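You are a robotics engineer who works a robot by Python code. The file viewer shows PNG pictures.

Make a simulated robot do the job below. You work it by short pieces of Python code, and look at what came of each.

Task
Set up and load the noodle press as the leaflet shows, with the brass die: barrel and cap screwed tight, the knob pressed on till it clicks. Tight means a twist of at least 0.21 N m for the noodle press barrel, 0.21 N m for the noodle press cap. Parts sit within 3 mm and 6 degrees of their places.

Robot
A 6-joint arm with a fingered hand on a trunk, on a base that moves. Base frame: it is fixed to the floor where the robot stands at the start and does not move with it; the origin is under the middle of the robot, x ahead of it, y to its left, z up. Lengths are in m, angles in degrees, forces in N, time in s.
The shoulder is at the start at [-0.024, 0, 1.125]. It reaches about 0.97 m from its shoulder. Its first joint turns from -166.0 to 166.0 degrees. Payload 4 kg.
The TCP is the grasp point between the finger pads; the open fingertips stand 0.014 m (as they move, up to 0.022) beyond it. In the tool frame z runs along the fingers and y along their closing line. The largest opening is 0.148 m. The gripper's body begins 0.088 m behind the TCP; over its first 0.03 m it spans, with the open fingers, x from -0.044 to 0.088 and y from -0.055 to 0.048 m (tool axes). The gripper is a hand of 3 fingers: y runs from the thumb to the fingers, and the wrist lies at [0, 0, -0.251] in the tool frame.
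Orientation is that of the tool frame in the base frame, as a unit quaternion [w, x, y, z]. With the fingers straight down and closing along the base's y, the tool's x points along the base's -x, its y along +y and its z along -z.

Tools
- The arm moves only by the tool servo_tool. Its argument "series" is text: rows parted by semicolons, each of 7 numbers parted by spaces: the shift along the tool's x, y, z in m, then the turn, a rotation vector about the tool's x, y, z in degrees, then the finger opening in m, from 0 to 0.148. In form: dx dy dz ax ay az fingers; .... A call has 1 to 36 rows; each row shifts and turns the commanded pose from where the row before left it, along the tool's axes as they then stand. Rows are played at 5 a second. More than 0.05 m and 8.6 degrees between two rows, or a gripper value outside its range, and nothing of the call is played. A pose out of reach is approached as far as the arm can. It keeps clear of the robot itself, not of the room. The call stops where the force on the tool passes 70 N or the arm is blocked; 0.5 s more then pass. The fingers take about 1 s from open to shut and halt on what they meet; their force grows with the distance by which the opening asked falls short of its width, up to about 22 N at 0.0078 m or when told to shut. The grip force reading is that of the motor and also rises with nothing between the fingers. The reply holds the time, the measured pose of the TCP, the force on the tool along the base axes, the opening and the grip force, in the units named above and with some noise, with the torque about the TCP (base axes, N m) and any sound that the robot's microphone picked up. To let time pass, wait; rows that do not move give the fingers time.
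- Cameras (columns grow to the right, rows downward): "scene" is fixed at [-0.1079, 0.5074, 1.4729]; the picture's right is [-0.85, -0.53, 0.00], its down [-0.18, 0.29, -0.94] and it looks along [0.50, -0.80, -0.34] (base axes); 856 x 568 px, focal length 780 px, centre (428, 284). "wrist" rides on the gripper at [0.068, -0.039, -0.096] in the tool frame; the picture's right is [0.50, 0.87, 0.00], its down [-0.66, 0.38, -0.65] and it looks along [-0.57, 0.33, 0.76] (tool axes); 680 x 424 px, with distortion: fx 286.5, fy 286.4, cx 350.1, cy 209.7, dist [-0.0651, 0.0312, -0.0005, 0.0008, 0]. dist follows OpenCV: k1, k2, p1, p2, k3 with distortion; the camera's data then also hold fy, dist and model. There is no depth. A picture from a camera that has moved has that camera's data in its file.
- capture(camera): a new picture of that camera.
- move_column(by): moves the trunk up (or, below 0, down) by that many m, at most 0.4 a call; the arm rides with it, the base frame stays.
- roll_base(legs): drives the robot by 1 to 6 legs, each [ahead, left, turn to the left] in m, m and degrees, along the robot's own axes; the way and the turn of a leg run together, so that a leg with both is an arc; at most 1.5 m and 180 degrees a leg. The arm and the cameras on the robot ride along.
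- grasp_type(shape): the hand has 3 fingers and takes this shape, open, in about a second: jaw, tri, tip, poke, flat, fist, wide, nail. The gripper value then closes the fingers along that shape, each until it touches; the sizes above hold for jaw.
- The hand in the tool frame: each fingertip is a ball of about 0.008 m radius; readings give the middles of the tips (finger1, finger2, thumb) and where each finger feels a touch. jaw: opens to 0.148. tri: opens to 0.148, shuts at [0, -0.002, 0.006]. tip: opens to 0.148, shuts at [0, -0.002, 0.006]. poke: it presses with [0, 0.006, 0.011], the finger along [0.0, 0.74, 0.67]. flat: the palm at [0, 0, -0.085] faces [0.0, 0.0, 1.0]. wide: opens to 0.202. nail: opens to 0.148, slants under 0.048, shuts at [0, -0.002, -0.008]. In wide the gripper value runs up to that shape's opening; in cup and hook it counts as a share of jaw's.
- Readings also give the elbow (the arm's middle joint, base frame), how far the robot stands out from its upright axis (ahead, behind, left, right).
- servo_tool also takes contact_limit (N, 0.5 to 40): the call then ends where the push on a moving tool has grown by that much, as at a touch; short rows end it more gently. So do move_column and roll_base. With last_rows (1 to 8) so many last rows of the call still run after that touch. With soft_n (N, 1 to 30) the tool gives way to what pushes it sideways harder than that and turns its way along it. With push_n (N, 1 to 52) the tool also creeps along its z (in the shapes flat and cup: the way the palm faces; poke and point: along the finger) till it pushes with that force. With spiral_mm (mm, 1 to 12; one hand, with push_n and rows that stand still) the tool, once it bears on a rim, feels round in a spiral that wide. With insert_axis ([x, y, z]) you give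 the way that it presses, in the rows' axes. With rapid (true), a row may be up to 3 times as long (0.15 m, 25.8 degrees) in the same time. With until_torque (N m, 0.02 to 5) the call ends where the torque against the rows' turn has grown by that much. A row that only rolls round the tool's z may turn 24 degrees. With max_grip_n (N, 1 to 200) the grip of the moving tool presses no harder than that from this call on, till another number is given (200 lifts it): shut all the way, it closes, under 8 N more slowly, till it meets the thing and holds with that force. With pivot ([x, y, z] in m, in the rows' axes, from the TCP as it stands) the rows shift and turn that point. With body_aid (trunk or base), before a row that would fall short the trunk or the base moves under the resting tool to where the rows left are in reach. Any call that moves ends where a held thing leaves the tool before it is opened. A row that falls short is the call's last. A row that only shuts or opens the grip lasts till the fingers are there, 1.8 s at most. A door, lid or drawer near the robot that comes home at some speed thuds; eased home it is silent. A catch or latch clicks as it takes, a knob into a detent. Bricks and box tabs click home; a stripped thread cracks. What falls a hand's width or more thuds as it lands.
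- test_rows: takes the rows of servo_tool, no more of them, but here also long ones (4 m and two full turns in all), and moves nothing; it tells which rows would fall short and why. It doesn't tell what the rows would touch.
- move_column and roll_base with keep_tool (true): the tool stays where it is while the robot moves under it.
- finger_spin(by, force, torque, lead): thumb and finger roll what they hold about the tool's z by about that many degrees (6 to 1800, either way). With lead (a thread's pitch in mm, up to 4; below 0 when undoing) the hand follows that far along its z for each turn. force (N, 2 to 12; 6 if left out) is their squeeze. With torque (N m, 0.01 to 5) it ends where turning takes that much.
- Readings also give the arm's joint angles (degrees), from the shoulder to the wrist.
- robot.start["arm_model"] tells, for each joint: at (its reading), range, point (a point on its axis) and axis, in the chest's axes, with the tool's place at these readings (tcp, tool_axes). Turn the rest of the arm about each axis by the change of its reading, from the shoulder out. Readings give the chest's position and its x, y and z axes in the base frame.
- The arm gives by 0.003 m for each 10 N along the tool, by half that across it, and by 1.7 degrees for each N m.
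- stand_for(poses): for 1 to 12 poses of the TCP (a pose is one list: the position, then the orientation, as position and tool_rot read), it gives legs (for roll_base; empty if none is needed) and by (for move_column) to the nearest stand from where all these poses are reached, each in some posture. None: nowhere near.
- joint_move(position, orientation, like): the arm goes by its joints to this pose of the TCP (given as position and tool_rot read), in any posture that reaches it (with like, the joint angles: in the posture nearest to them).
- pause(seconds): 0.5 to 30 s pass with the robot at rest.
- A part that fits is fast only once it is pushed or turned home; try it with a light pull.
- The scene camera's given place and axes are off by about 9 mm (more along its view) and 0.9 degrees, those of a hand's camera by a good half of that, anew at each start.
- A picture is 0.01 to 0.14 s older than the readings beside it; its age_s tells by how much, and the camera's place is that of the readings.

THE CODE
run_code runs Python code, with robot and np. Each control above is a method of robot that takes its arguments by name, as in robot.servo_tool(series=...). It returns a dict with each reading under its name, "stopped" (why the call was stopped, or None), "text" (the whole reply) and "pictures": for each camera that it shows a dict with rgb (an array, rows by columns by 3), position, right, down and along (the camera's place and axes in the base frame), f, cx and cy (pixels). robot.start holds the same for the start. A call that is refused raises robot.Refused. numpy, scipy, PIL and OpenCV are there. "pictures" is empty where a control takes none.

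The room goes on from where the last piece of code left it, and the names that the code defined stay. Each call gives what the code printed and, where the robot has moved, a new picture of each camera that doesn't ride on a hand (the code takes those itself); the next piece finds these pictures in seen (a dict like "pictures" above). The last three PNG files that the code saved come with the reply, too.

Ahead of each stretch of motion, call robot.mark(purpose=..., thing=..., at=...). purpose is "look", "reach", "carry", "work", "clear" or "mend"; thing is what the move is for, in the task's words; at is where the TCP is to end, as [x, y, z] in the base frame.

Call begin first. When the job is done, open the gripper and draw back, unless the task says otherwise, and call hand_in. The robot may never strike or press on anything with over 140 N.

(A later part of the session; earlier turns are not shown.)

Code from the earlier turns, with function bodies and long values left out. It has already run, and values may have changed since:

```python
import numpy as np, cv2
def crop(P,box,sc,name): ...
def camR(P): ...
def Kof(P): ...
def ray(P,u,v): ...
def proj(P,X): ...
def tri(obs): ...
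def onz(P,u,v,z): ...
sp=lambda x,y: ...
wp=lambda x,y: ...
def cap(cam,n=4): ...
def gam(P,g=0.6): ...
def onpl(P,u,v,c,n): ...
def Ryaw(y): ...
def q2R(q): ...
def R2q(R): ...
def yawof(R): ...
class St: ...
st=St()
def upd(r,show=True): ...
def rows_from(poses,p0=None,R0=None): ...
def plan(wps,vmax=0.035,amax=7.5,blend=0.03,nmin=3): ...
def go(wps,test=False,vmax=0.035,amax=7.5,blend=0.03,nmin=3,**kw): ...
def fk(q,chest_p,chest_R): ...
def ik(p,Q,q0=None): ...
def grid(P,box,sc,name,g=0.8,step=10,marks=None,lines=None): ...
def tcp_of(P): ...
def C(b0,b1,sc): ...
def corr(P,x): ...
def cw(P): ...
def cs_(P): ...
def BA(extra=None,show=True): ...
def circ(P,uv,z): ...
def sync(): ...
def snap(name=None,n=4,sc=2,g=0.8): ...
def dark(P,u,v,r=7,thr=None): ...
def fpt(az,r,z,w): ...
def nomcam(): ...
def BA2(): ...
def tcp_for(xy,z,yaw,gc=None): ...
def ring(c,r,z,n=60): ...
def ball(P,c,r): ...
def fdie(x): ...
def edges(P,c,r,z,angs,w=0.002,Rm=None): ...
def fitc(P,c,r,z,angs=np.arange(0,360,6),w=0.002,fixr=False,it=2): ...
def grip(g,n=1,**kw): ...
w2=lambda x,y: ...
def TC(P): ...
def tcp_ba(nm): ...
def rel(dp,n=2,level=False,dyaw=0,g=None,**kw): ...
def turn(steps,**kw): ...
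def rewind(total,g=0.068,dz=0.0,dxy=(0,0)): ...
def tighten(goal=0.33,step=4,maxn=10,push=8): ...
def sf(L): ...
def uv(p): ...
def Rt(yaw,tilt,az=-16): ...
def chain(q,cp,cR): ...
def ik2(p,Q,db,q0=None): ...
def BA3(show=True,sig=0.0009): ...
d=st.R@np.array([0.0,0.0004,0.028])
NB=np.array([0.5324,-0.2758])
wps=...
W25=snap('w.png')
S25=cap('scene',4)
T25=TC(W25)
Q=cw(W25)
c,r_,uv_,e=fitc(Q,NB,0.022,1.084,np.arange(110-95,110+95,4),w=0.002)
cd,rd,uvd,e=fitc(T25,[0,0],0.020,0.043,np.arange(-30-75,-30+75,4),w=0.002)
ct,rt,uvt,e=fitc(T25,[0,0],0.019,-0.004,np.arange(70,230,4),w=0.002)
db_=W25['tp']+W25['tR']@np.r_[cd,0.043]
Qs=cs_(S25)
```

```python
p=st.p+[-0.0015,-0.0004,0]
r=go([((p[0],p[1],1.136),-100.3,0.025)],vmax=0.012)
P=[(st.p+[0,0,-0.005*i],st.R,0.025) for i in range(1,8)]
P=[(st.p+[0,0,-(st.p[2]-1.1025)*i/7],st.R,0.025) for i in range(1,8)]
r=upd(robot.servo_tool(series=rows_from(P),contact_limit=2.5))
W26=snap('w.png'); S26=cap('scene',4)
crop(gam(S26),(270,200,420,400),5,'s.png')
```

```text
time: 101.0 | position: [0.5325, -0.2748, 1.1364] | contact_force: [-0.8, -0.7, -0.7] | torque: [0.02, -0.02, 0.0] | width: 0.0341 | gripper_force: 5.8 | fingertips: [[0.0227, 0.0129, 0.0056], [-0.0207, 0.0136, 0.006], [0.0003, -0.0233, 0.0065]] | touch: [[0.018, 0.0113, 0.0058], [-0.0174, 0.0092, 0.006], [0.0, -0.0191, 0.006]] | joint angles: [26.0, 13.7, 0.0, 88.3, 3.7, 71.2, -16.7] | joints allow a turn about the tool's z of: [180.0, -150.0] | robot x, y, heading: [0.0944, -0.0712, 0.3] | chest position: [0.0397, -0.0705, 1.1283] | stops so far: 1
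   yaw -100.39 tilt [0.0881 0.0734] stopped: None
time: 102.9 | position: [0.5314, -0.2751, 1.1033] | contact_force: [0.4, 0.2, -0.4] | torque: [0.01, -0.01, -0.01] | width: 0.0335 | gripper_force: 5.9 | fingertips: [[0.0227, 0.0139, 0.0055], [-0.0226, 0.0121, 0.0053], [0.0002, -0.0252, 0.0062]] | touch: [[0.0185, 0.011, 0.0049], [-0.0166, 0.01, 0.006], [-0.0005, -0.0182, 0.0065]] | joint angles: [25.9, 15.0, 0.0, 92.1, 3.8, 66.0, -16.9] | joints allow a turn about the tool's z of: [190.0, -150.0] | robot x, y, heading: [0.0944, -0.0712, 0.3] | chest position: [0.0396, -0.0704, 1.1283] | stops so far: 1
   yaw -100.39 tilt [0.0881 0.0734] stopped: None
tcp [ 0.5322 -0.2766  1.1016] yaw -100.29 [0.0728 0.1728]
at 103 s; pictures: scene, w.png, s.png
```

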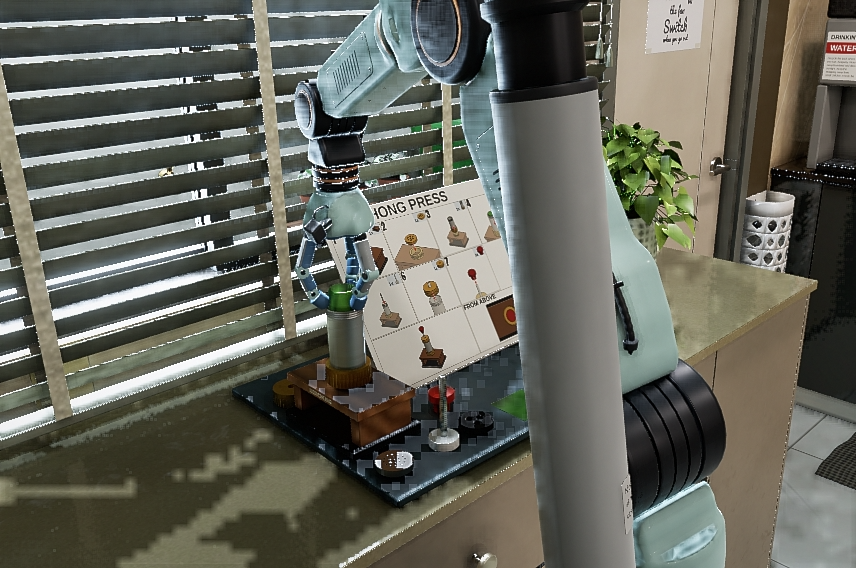

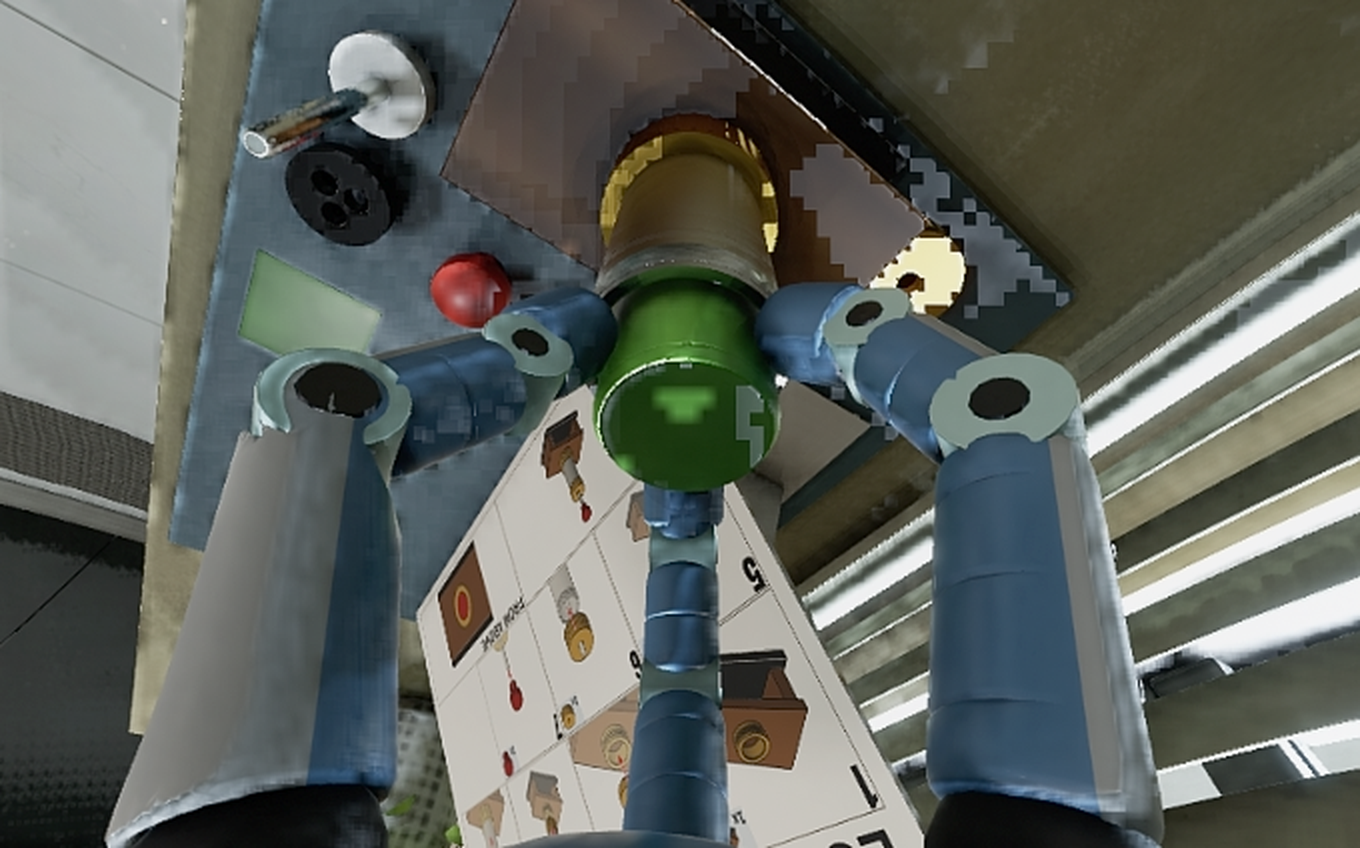

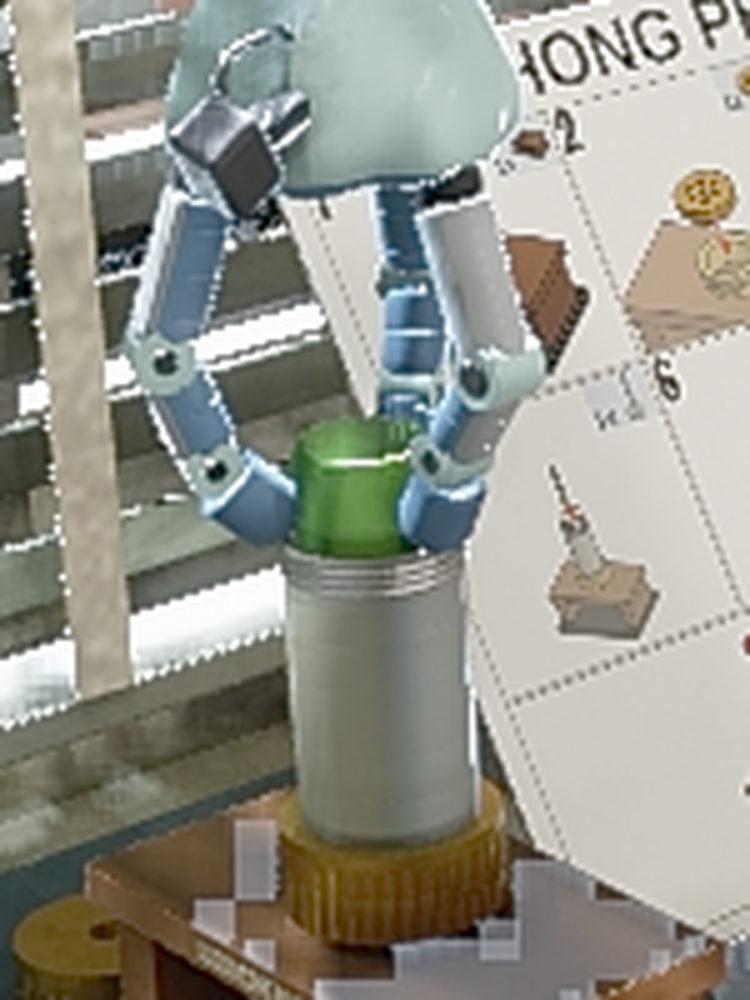

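```python
robot.mark(purpose='clear',thing='dough',at=[0.532,-0.276,1.125])
st.g=0.048
P=[(st.p.copy(),st.R.copy(),0.048)]+plan([((st.p[0]-0.003,st.p[1],1.128),-102,0.048)],vmax=0.02)
r=upd(robot.servo_tool(series=rows_from(P))); st.yaw=-102
W27=snap('w.png'); S27=cap('scene',4)
crop(gam(W27,0.6),(270,70,420,240),6,'s.png')
```

```text
time: 104.9 | position: [0.5288, -0.2753, 1.1298] | contact_force: [0.6, -0.2, -0.8] | torque: [0.0, -0.01, 0.0] | width: 0.0467 | gripper_force: 0.0 | fingertips: [[0.0281, 0.0158, 0.0061], [-0.0283, 0.015, 0.0058], [0.0005, -0.0335, 0.0062]] | joint angles: [26.0, 13.5, 0.0, 89.7, 3.3, 70.2, -15.1] | joints allow a turn about the tool's z of: [180.0, -150.0] | robot x, y, heading: [0.0944, -0.0712, 0.3] | chest position: [0.0396, -0.0704, 1.1283] | stops so far: 1
   yaw -101.86 tilt [-0.3393 -0.1278] stopped: None
tcp [ 0.5288 -0.276   1.1275] yaw -101.80 [-0.3224 -0.1284]
at 105 s; pictures: scene, w.png, s.png
```

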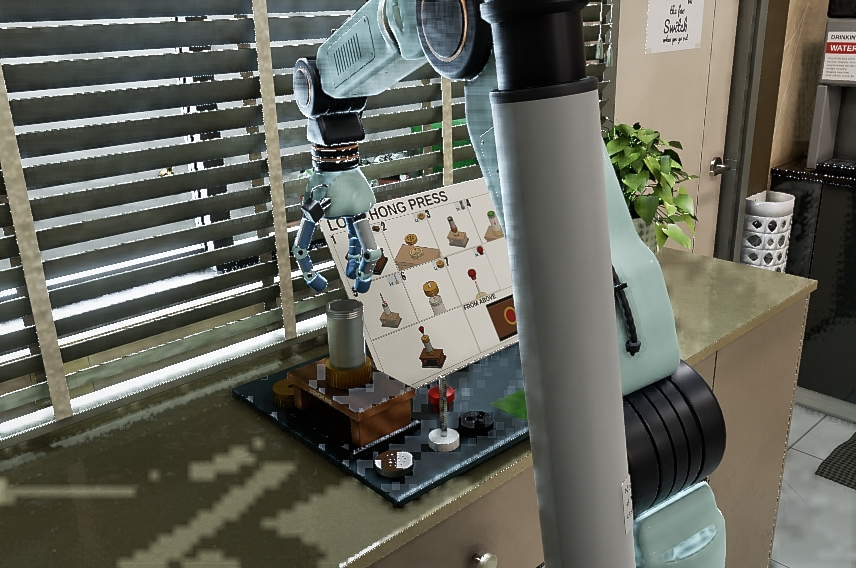

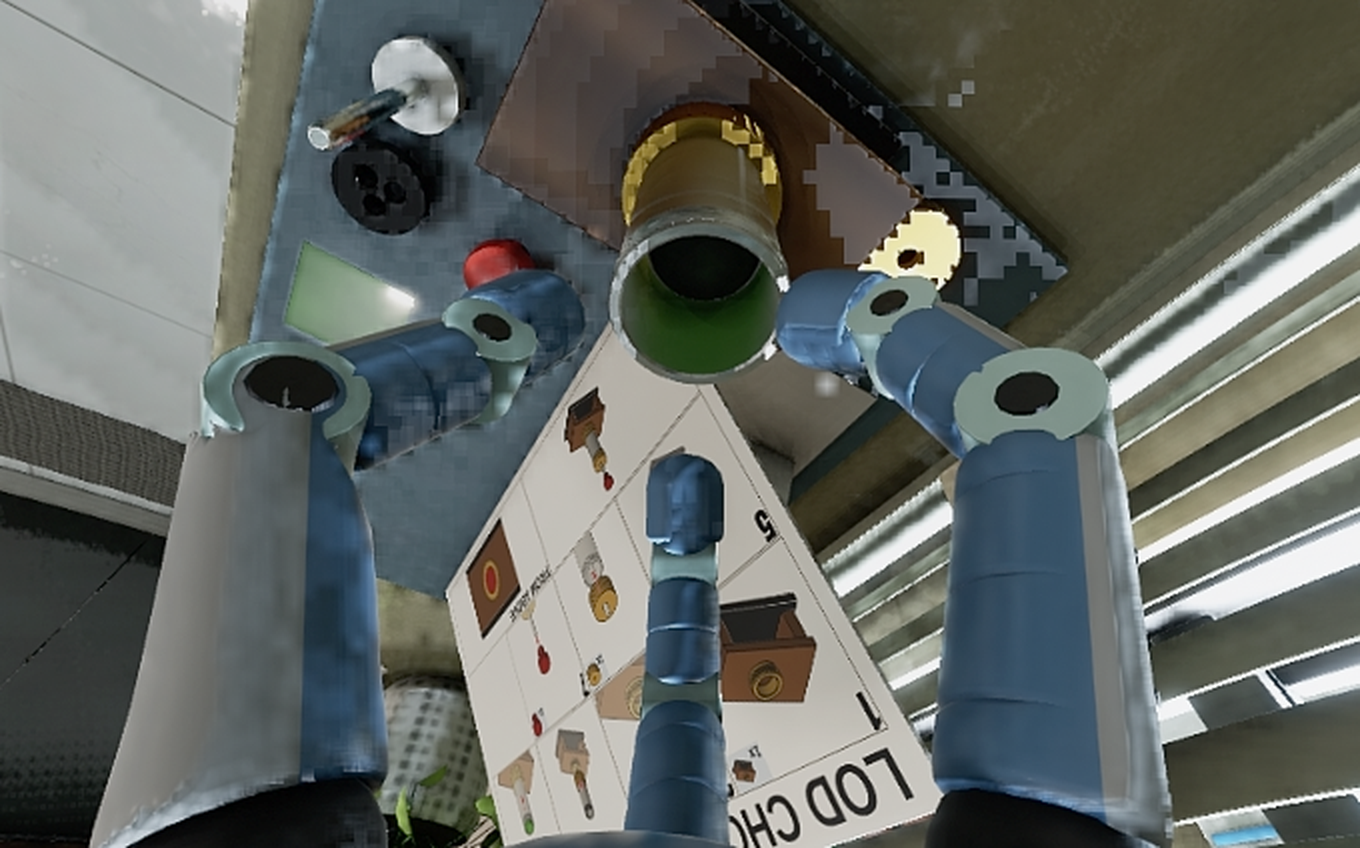

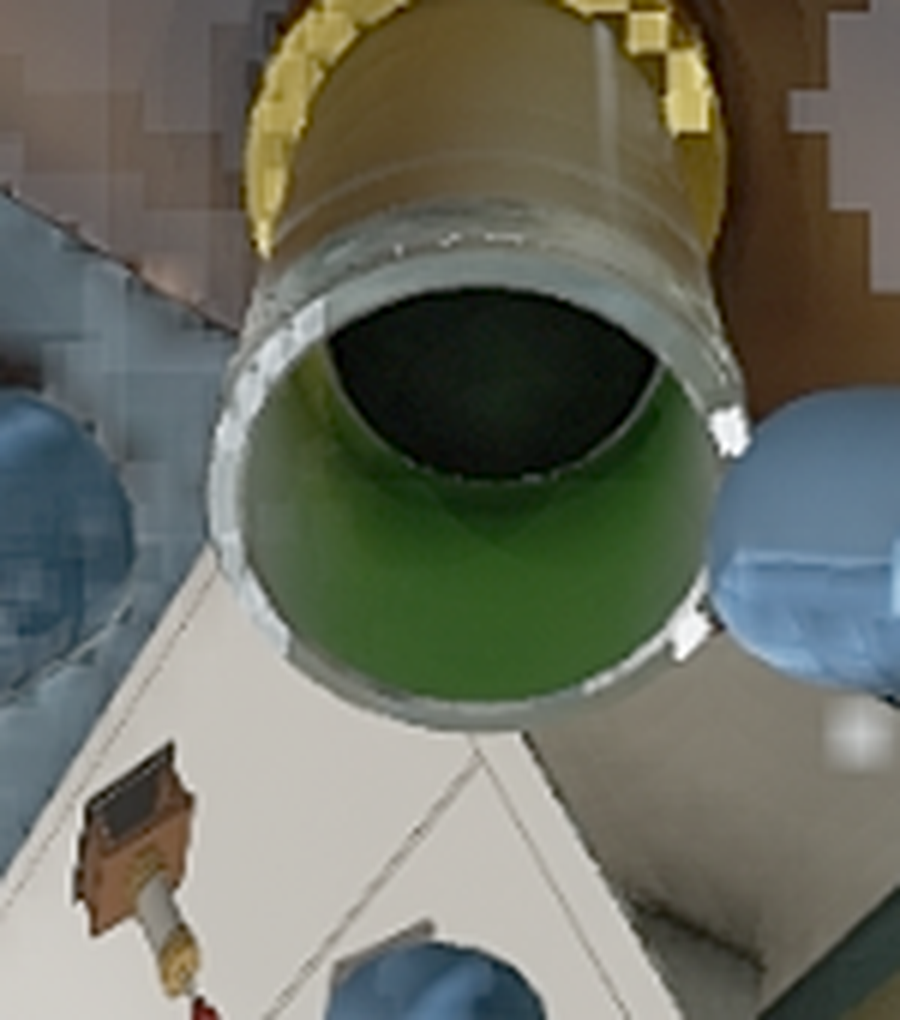

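```python
Q=cw(W27)
for z in (1.083,1.085):
    c,r_,uv_,e=fitc(Q,NB,0.022,z,np.arange(108-80,108+80,4),w=0.0015); co,ro,uvo,e2=fitc(Q,NB,0.025,z,np.arange(108+100,108+260,4),w=0.0012); print('mouth',z,c,r_,len(uv_),co,ro,len(uvo))
s_=C(270,70,6)
for z in (1.040,1.044,1.048): print('dough top',z,circ(Q,[s_(335,375),s_(400,452),s_(490,480),s_(580,462),s_(650,390)],z))
print('stem',[onz(cw(P),*w2(*q),1.0023) for P,q in [(W25,(338,109)),(W26,(256,145)),(W27,(319,138))]])
robot.mark(purpose='reach',thing='plunger',at=[0.3895,-0.2962,0.995])
PL=np.array([0.3895,-0.2962])
wps=[((0.44,-0.289,1.12),-108,0.04),((*PL,1.07),-118,0.034),((*PL,1.028),-120,0.034)]
r=go(wps,vmax=0.03,blend=0.025)
W28=snap('w.png'); S28=cap('scene',4)
crop(gam(S28),(370,290,520,470),5,'s.png')
```

```text
mouth 1.083 [ 0.5328 -0.2764] 0.02259145615100871 36 [ 0.5329 -0.28  ] 0.02155749588534767 29
mouth 1.085 [ 0.5325 -0.2753] 0.022289820325697873 38 [ 0.5329 -0.2753] 0.0246721378022216 30
dough top 1.04 (array([ 0.5345, -0.2762]), np.float64(0.019333587935422784), np.float64(0.00019469703589227588))
dough top 1.044 (array([ 0.5339, -0.2745]), np.float64(0.018912917347009887), np.float64(0.00019046071323829128))
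dough top 1.048 (array([ 0.5334, -0.2728]), np.float64(0.018492246758622214), np.float64(0.00018622439056503737))
stem [array([ 0.3892, -0.2965,  1.0023]), array([ 0.3895, -0.2962,  1.0023]), array([ 0.3907, -0.2953,  1.0023])]
time: 107.1 | position: [0.3881, -0.2932, 1.0283] | contact_force: [0.1, 0.6, 0.2] | torque: [-0.02, -0.01, 0.01] | width: 0.0323 | gripper_force: 0.2 | fingertips: [[0.0221, 0.0127, 0.0061], [-0.021, 0.0118, 0.006], [-0.0001, -0.0252, 0.0061]] | joint angles: [37.3, 5.0, 0.0, 121.6, 6.2, 47.5, -10.9] | joints allow a turn about the tool's z of: [180.0, -160.0] | robot x, y, heading: [0.0944, -0.0712, 0.3] | chest position: [0.0395, -0.0704, 1.1283] | stops so far: 1
   yaw -120.25 tilt [ 0.0571 -0.0994] stopped: None
tcp [ 0.3873 -0.2948  1.0274] yaw -120.24 [0.0166 0.0369]
at 107 s; pictures: scene, w.png, s.png
```

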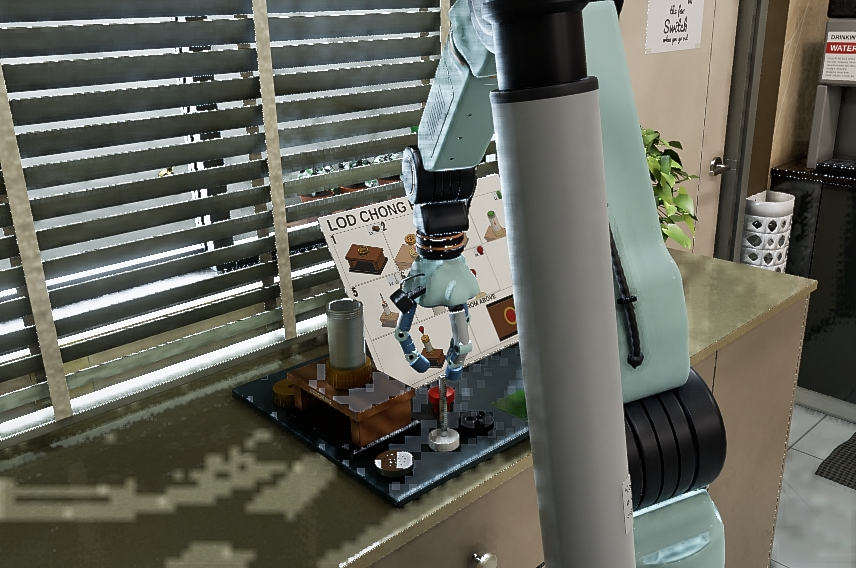

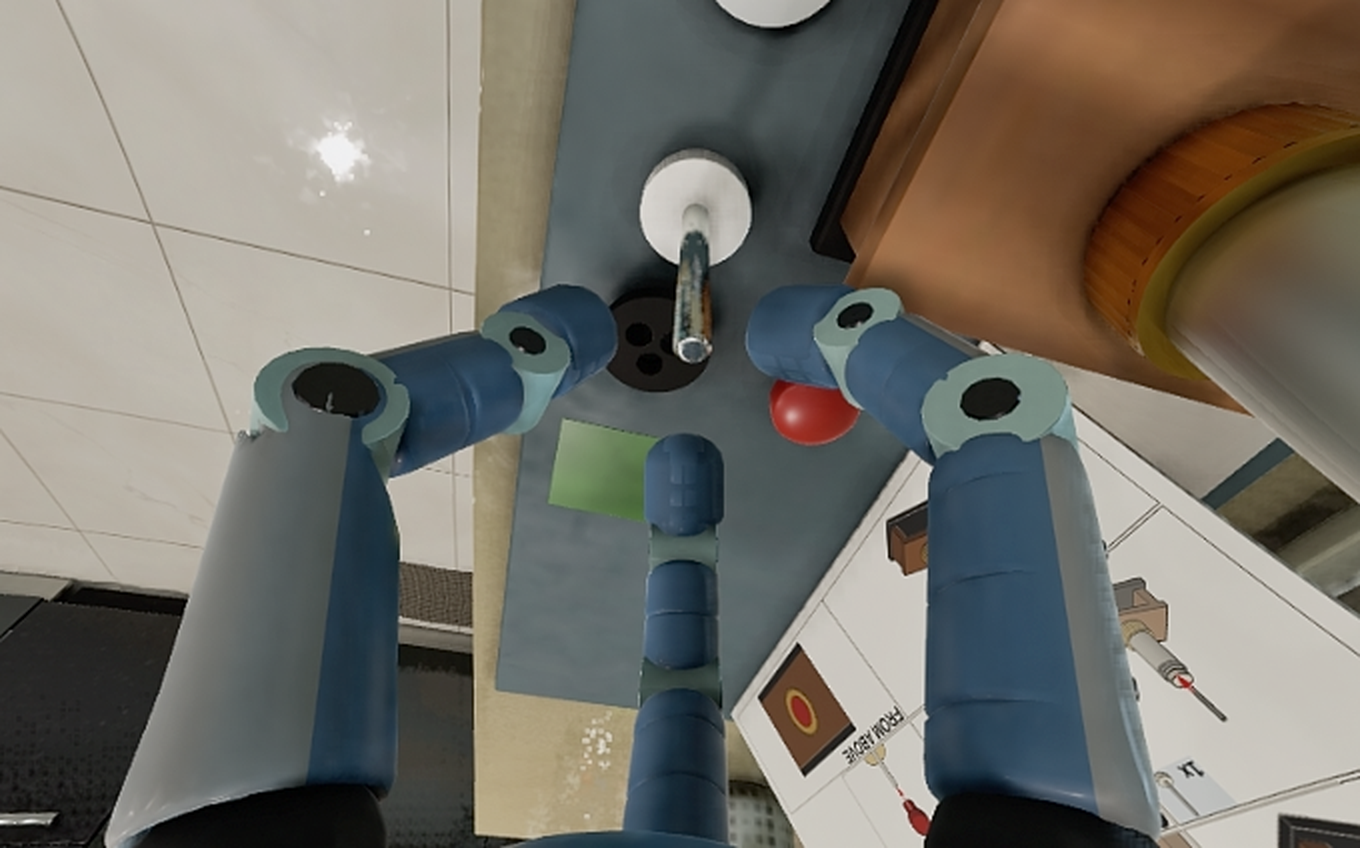

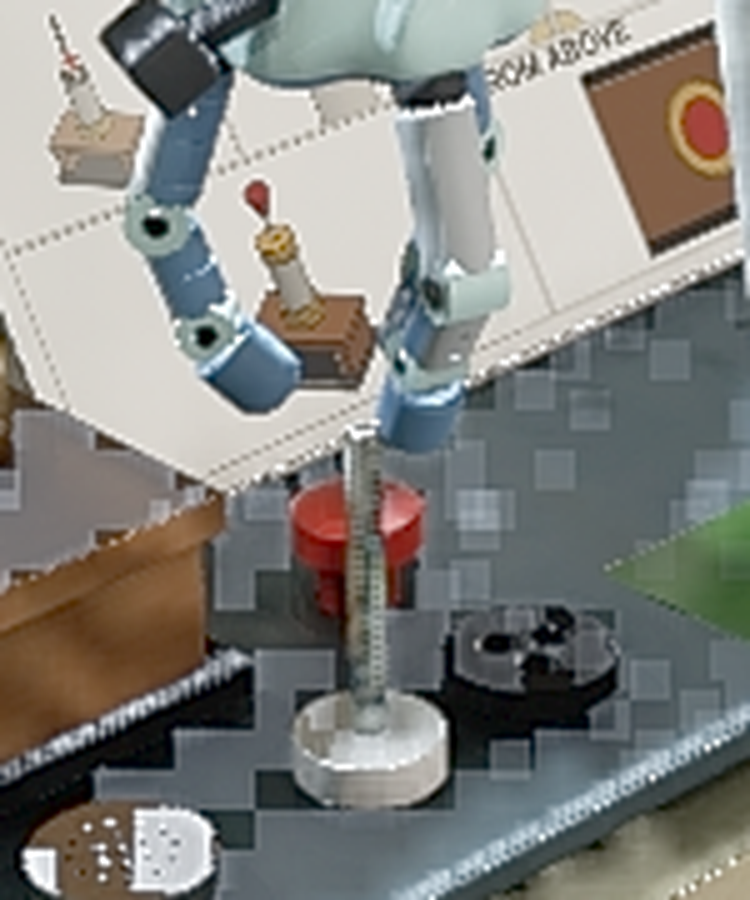

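```python
T28=TC(W28); zt=st.p[2]-1.0023; zp=st.p[2]-0.9115
cp_,rp,uvp,e=fitc(T28,onz(T28,348,106,zp)[:2],0.021,zp,np.arange(30,270,5),w=0.002); print('piston',cp_,rp,len(uvp),e)
ct=onz(T28,*w2(692,349),zt); print('stem top',ct)
grid(W28,(300,60,400,200),8,'a.png',marks=uvp,lines=[proj(T28,ring(cp_,rp,zp)),proj(T28,ring(cp_,rp,zp+0.015)),proj(T28,ring(cp_,0.005,zt))])
```

```text
piston [0.0001 0.0025] 0.020938458965011907 42 0.1005941059277534
stem top [0.0003 0.0023 0.0251]
at 107 s; pictures: a.png
```

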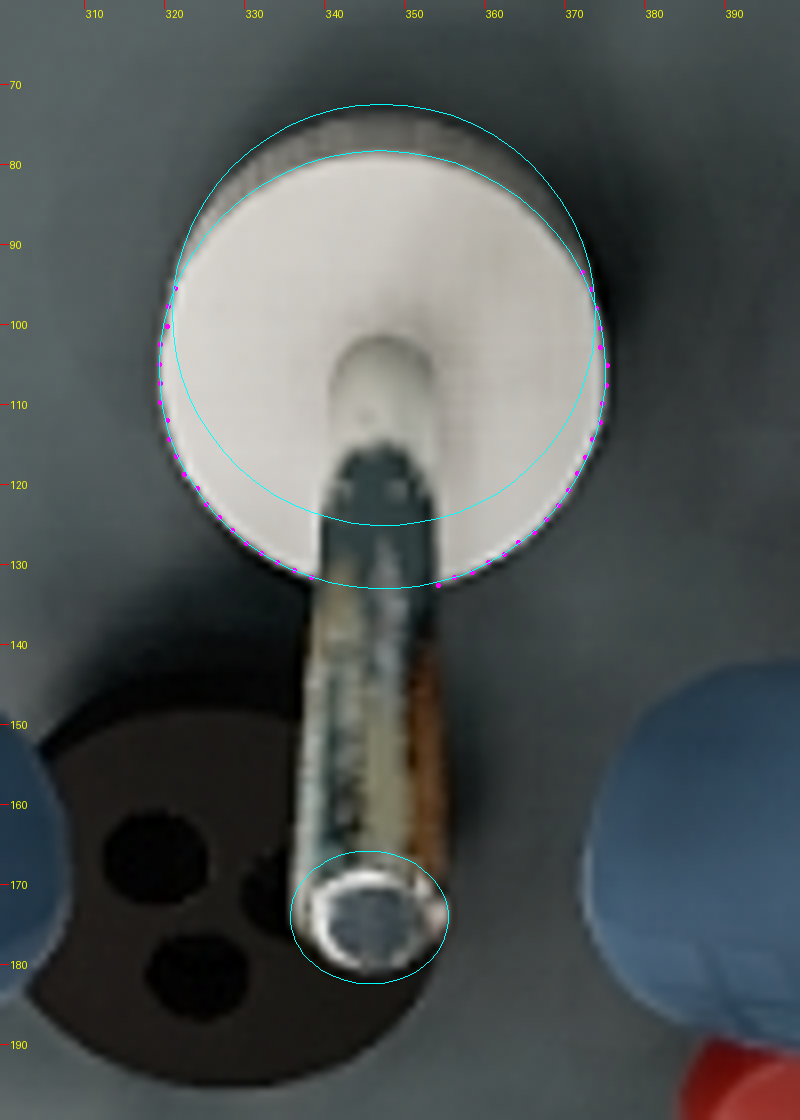

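```python
d=st.R@np.array([0.0002,0.0024,0.0])
r=go([(st.p+d+[0,0,-0.012],-120.2,0.03),(st.p+d+[0,0,-0.0395],-120.2,0.026)],vmax=0.014,blend=0.006)
r=grip(0.0,2,max_grip_n=12)
W29=snap('w.png'); S29=cap('scene',4)
crop(gam(S29),(370,290,520,470),5,'s.png')
```

```text
time: 108.4 | position: [0.3927, -0.2981, 0.9901] | contact_force: [0.5, 0.0, 0.6] | torque: [0.01, 0.03, 0.02] | width: 0.0252 | gripper_force: 0.0 | fingertips: [[0.018, 0.0113, 0.0065], [-0.0185, 0.0113, 0.0058], [-0.0002, -0.0211, 0.0055]] | joint angles: [36.7, 9.6, 0.0, 123.0, 6.8, 41.4, -11.3] | joints allow a turn about the tool's z of: [180.0, -160.0] | robot x, y, heading: [0.0944, -0.0712, 0.3] | chest position: [0.0396, -0.0704, 1.1283] | stops so far: 1
   yaw -120.25 tilt [ 0.1142 -0.1988] stopped: None
time: 109.9 | position: [0.3926, -0.298, 0.9901] | contact_force: [0.6, -0.1, -0.7] | mean force: [-0.01, -0.09, 0.34] | torque: [-0.01, -0.01, -0.02] | width: 0.0026 | gripper_force: 7.9 | fingertips: [[0.0088, 0.0066, 0.0059], [-0.0099, 0.0074, 0.0061], [-0.0005, -0.009, 0.0061]] | touch: [[0.0039, 0.0036, 0.0061], [-0.0045, 0.0044, 0.006], [0.0002, -0.003, 0.0059]] | joint angles: [36.7, 9.5, 0.0, 123.1, 6.8, 41.4, -11.3] | joints allow a turn about the tool's z of: [180.0, -160.0] | robot x, y, heading: [0.0944, -0.0712, 0.3] | chest position: [0.0396, -0.0704, 1.1283] | stops so far: 1
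   yaw -120.25 tilt [ 0.1142 -0.1988] stopped: None
tcp [ 0.3935 -0.2976  0.9885] yaw -120.33 [0.0716 0.0672]
at 110 s; pictures: scene, w.png, s.png
```

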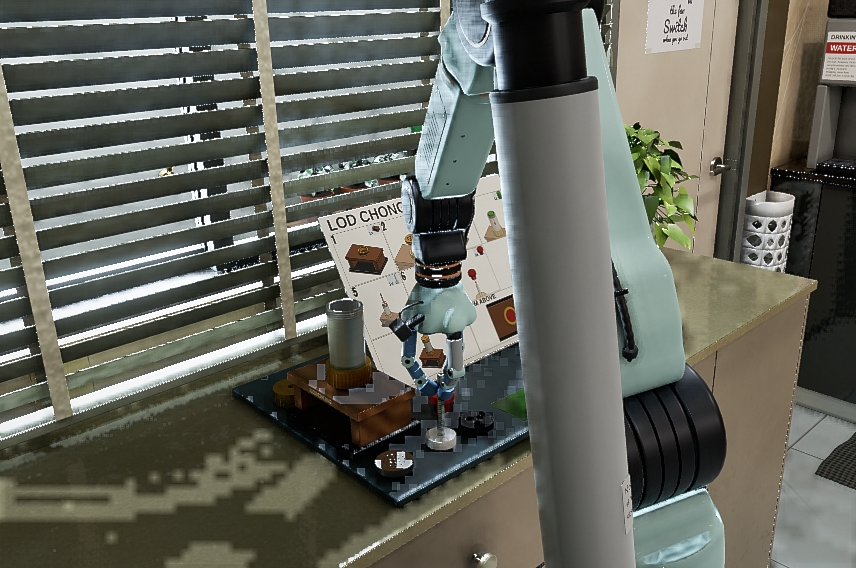

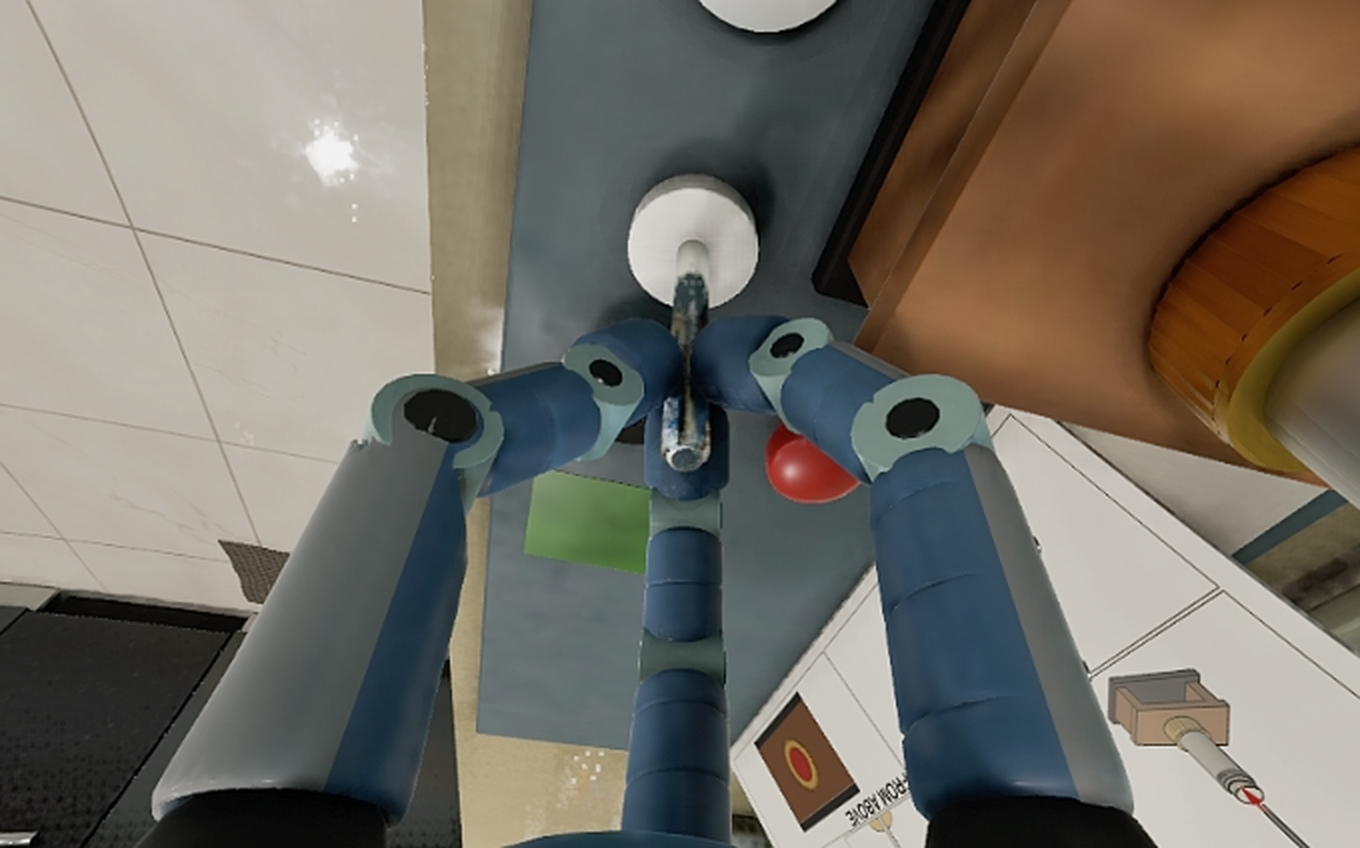

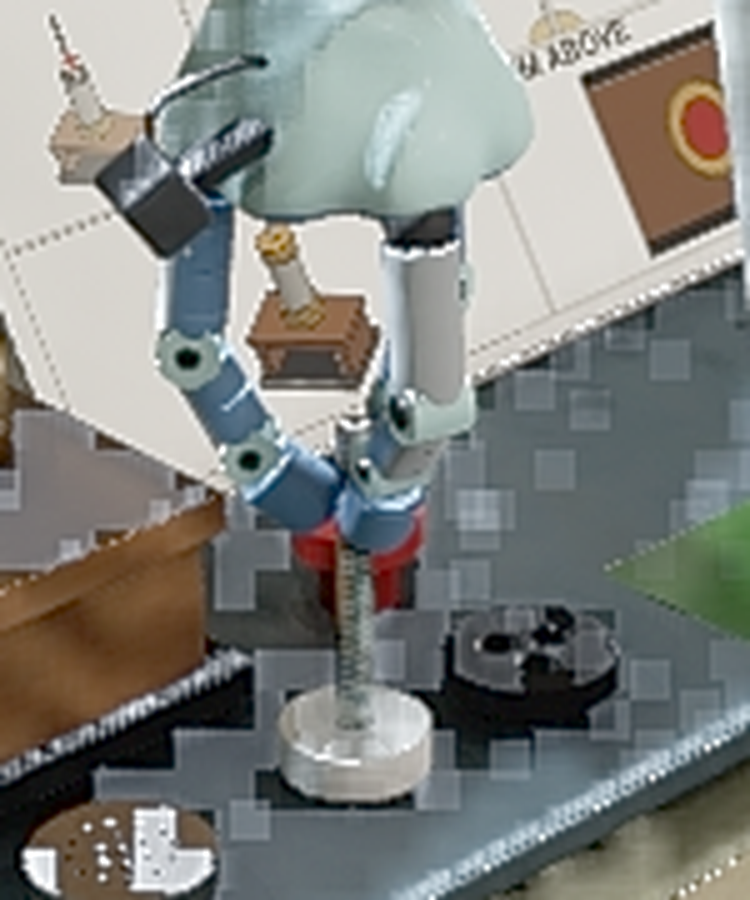

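```python
robot.mark(purpose='carry',thing='plunger',at=[0.5325,-0.276,1.137])
wps=[((st.p[0],st.p[1],1.19),-128,0.0),((*NB,1.222),-140,0.0),((*NB,1.196),-140,0.0)]
r=go(wps,vmax=0.028,blend=0.02)
W30=snap('w.png'); S30=cap('scene',4)
crop(gam(S30),(280,170,410,350),5,'s.png')
```

```text
time: 113.5 | position: [0.5314, -0.2746, 1.1983] | contact_force: [0.8, 0.3, -0.5] | torque: [0.03, 0.01, -0.01] | width: 0.0029 | gripper_force: 12.3 | fingertips: [[0.0092, 0.0054, 0.006], [-0.0088, 0.0056, 0.006], [-0.0006, -0.0081, 0.0063]] | touch: [[0.0045, 0.0029, 0.0055], [-0.0052, 0.0027, 0.0064], [0.0003, -0.003, 0.006]] | joint angles: [26.1, 12.0, 0.0, 80.5, 3.0, 80.6, 23.4] | joints allow a turn about the tool's z of: [140.0, -190.0] | robot x, y, heading: [0.0944, -0.0712, 0.3] | chest position: [0.0396, -0.0705, 1.1283] | stops so far: 1
   yaw -139.65 tilt [-0.0965 -0.4016] stopped: None
tcp [ 0.5316 -0.2751  1.1982] yaw -139.82 [-0.0411 -0.3796]
at 114 s; pictures: scene, w.png, s.png
```

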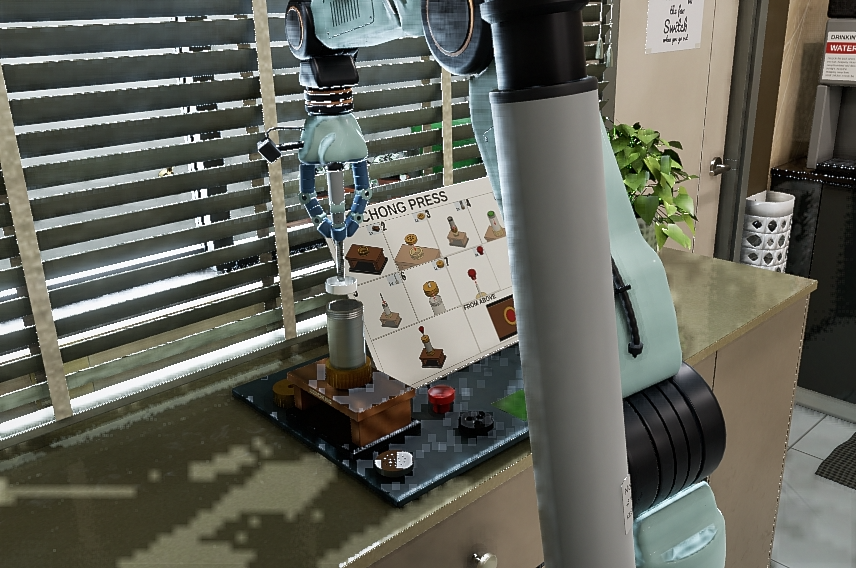

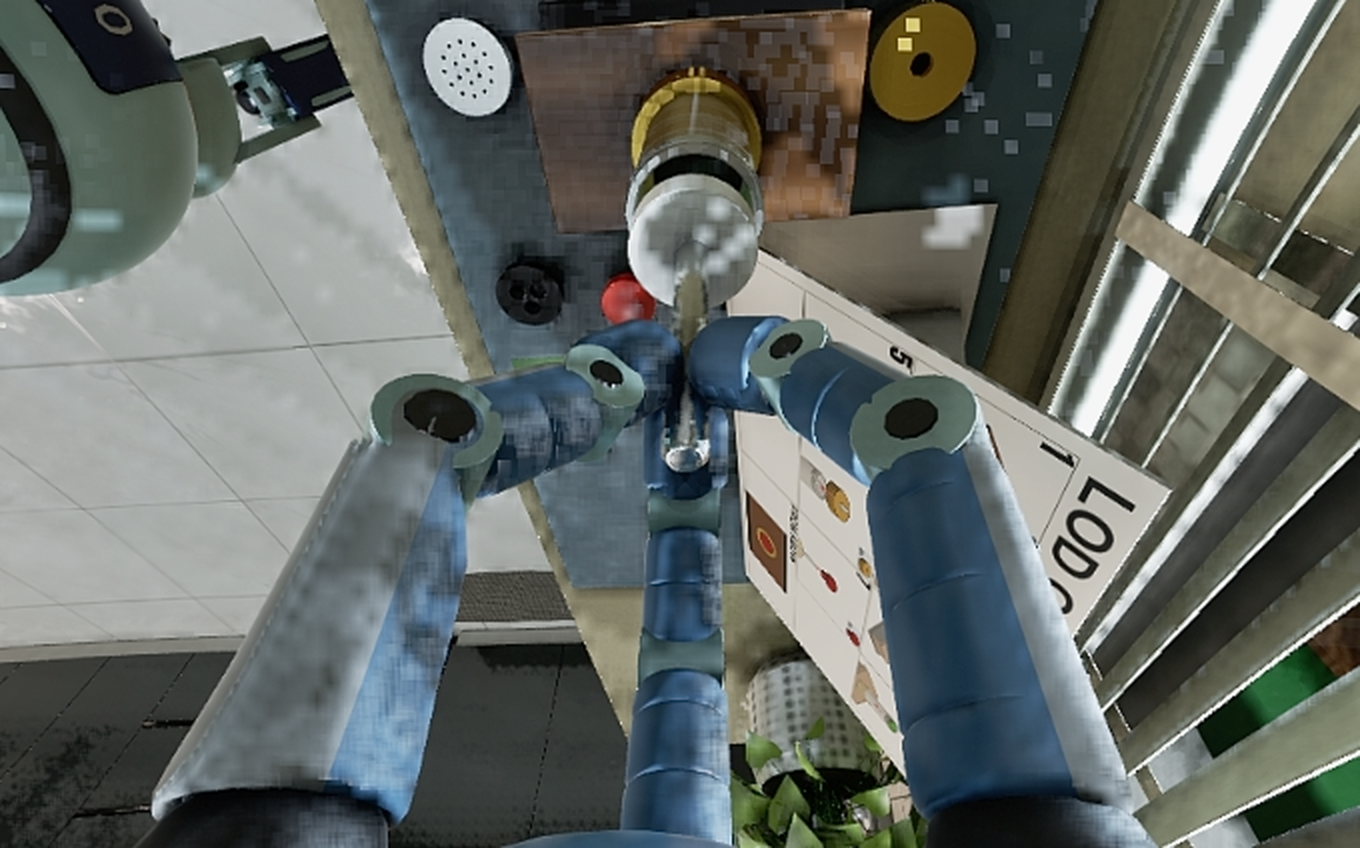

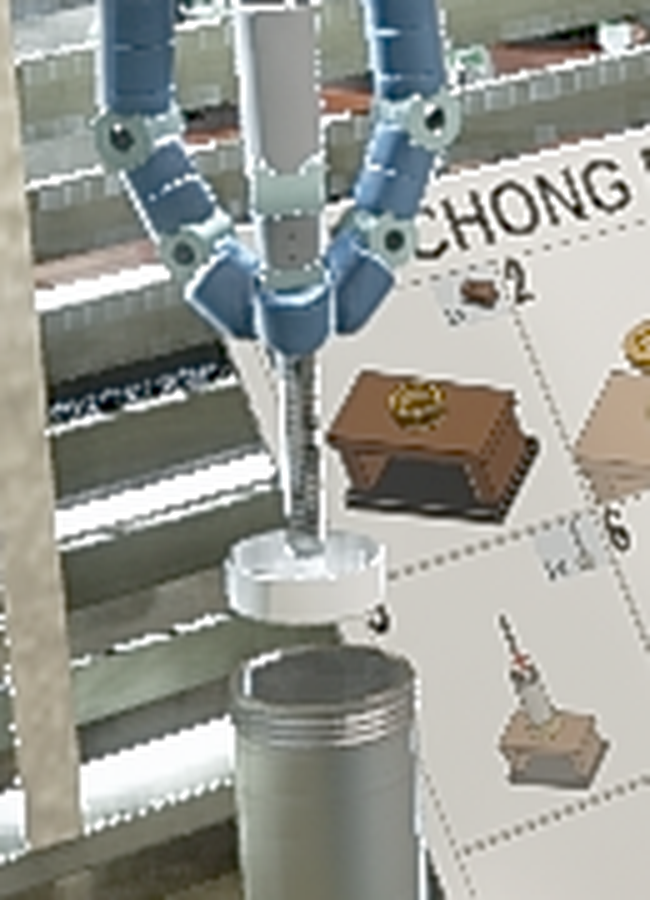

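```python
def pist_in_tool(P,z=0.0775,show=None):
    return fitc(TC(P),[0,0.002],0.021,z,np.r_[np.arange(40,130,4),np.arange(172,262,4)],w=0.0015,fixr=True)
c29=pist_in_tool(W29); c30=pist_in_tool(W30); print(c29[:2],len(c29[2]),c30[:2],len(c30[2]))
Q=cw(W30); caz=70
cm,rm,uvm,e=fitc(Q,NB,0.0222,1.085,np.arange(caz-70,caz+70,3),w=0.0015,fixr=True); print('mouth',cm,rm,len(uvm),e)
pw=W30['tp']+W30['tR']@np.r_[c30[0],0.0925]; print('piston',pw,'delta',(cm-pw[:2])*1000)
grid(W30,(300,55,395,165),9,'a.png',marks=np.r_[c30[2],uvm],lines=[proj(Q,ring(cm,0.0252,1.085)),proj(Q,ring(pw,0.021,pw[2]))])
Qs=cs_(S30); grid(S30,(315,265,375,325),16,'b.png',lines=[proj(Qs,ring(cm,0.0252,1.085)),proj(Qs,ring(pw,0.021,pw[2]))])
```

```text
(array([0.0022, 0.0008]), 0.021) 46 (array([0.0024, 0.0007]), 0.021) 43
mouth [ 0.5331 -0.2766] 0.0222 44 0.08898775344515913
piston [ 0.5339 -0.2748  1.1057] delta [-0.8064 -1.8   ]
at 114 s; pictures: a.png, b.png
```

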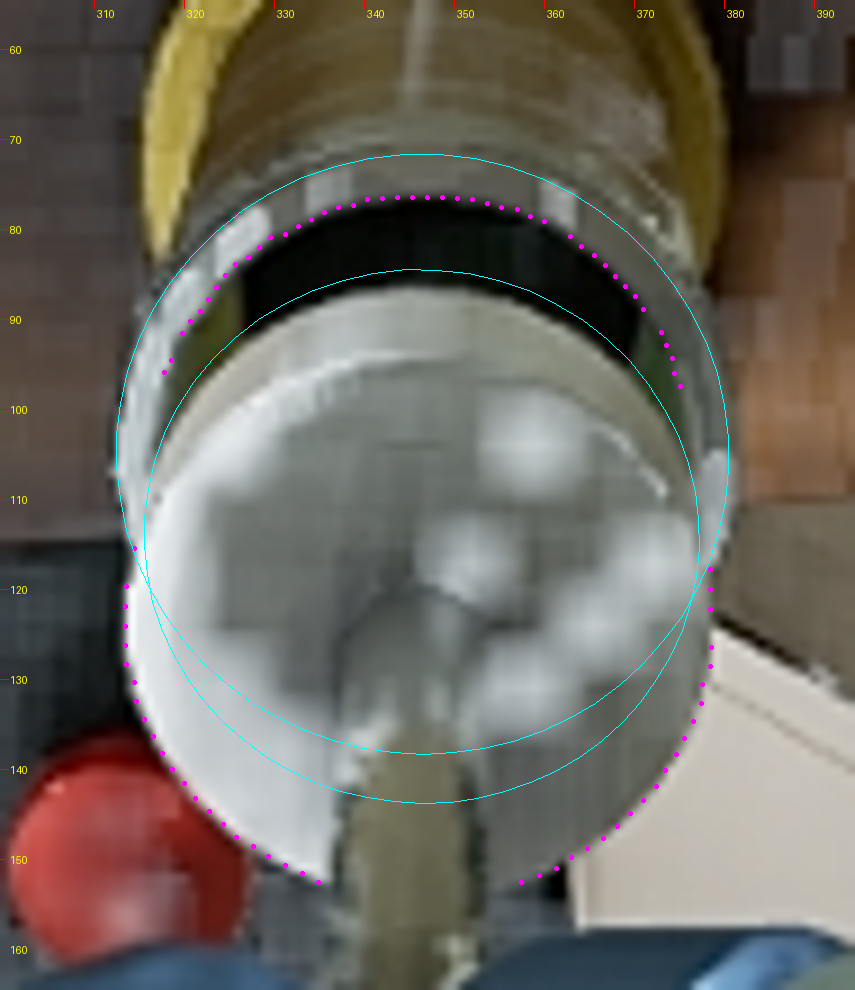

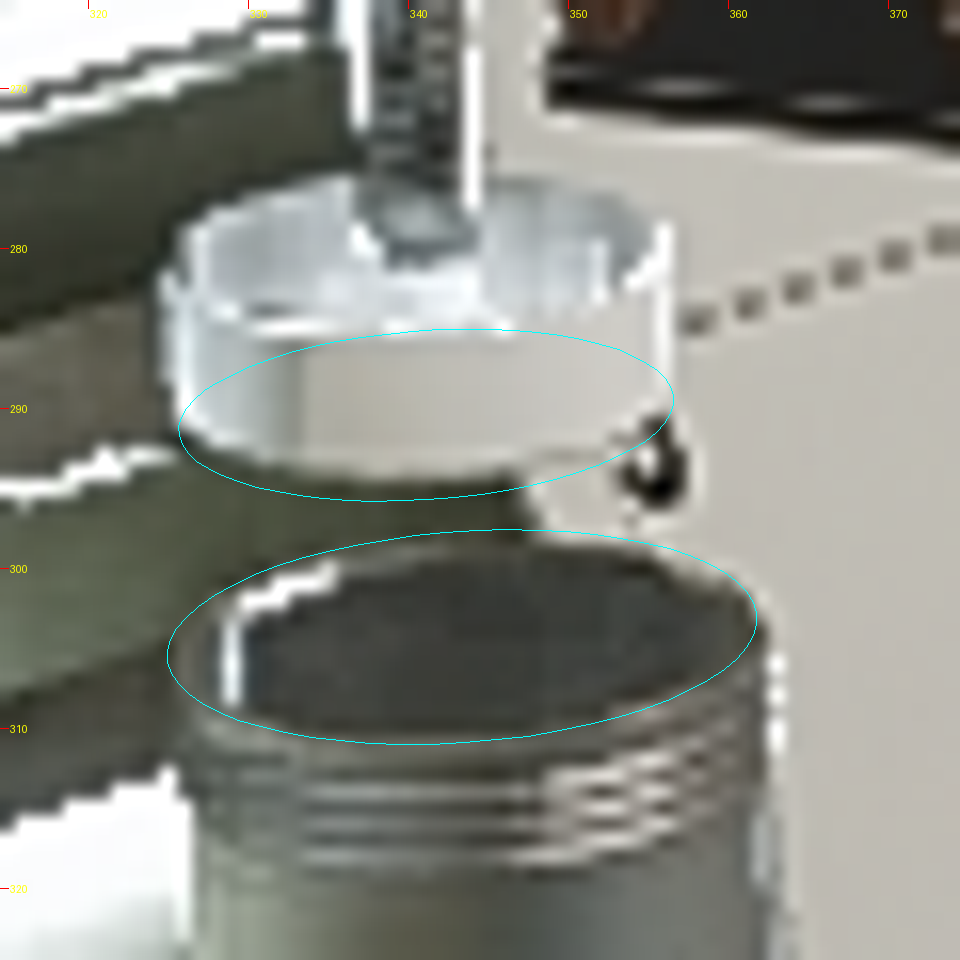

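```python
P=rel([-0.0012,-0.0023,-0.006],2); P+=[(P[-1][0]+[0,0,-0.005*i],P[-1][1],0.0) for i in (1,2)]
r=upd(robot.servo_tool(series=rows_from(P)))
W31=snap(); S31=cap('scene',4)
c31=pist_in_tool(W31); Q=cw(W31)
cm,rm,uvm,e=fitc(Q,NB,0.0222,1.085,np.arange(caz-50,caz+50,3),w=0.001,fixr=True); print('mouth',cm,rm,len(uvm),e)
pw=W31['tp']+W31['tR']@np.r_[c31[0]+[0.0004,0],0.0915]; print(c31[0],'piston',pw,'delta',(cm-pw[:2])*1000)
grid(W31,(300,55,395,165),9,'a.png',marks=np.r_[c31[2],uvm])
grid(S31,(315,275,375,325),18,'b.png')
```

```text
time: 114.7 | position: [0.5304, -0.2751, 1.1812] | contact_force: [-0.2, -0.2, -1.4] | torque: [-0.01, 0.01, 0.0] | width: 0.0029 | gripper_force: 12.1 | fingertips: [[0.0091, 0.0065, 0.005], [-0.0088, 0.0056, 0.006], [-0.0006, -0.0081, 0.0063]] | touch: [[0.0048, 0.0037, 0.0063], [-0.0054, 0.0031, 0.0058], [-0.0014, -0.0026, 0.006]] | joint angles: [26.2, 12.0, 0.0, 83.1, 3.0, 77.9, 23.2] | joints allow a turn about the tool's z of: [150.0, -190.0] | robot x, y, heading: [0.0944, -0.0712, 0.3] | chest position: [0.0396, -0.0704, 1.1283] | stops so far: 1
   yaw -139.65 tilt [-0.0965 -0.4016] stopped: None
tcp [ 0.5295 -0.2757  1.1823] yaw -139.76 [-0.0205 -0.352 ]
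mouth [ 0.5324 -0.2764] 0.0222 33 0.16817961389315772
[0.0025 0.0008] piston [ 0.5322 -0.275   1.0908] delta [ 0.2211 -1.3876]
at 115 s; pictures: scene, a.png, b.png
```

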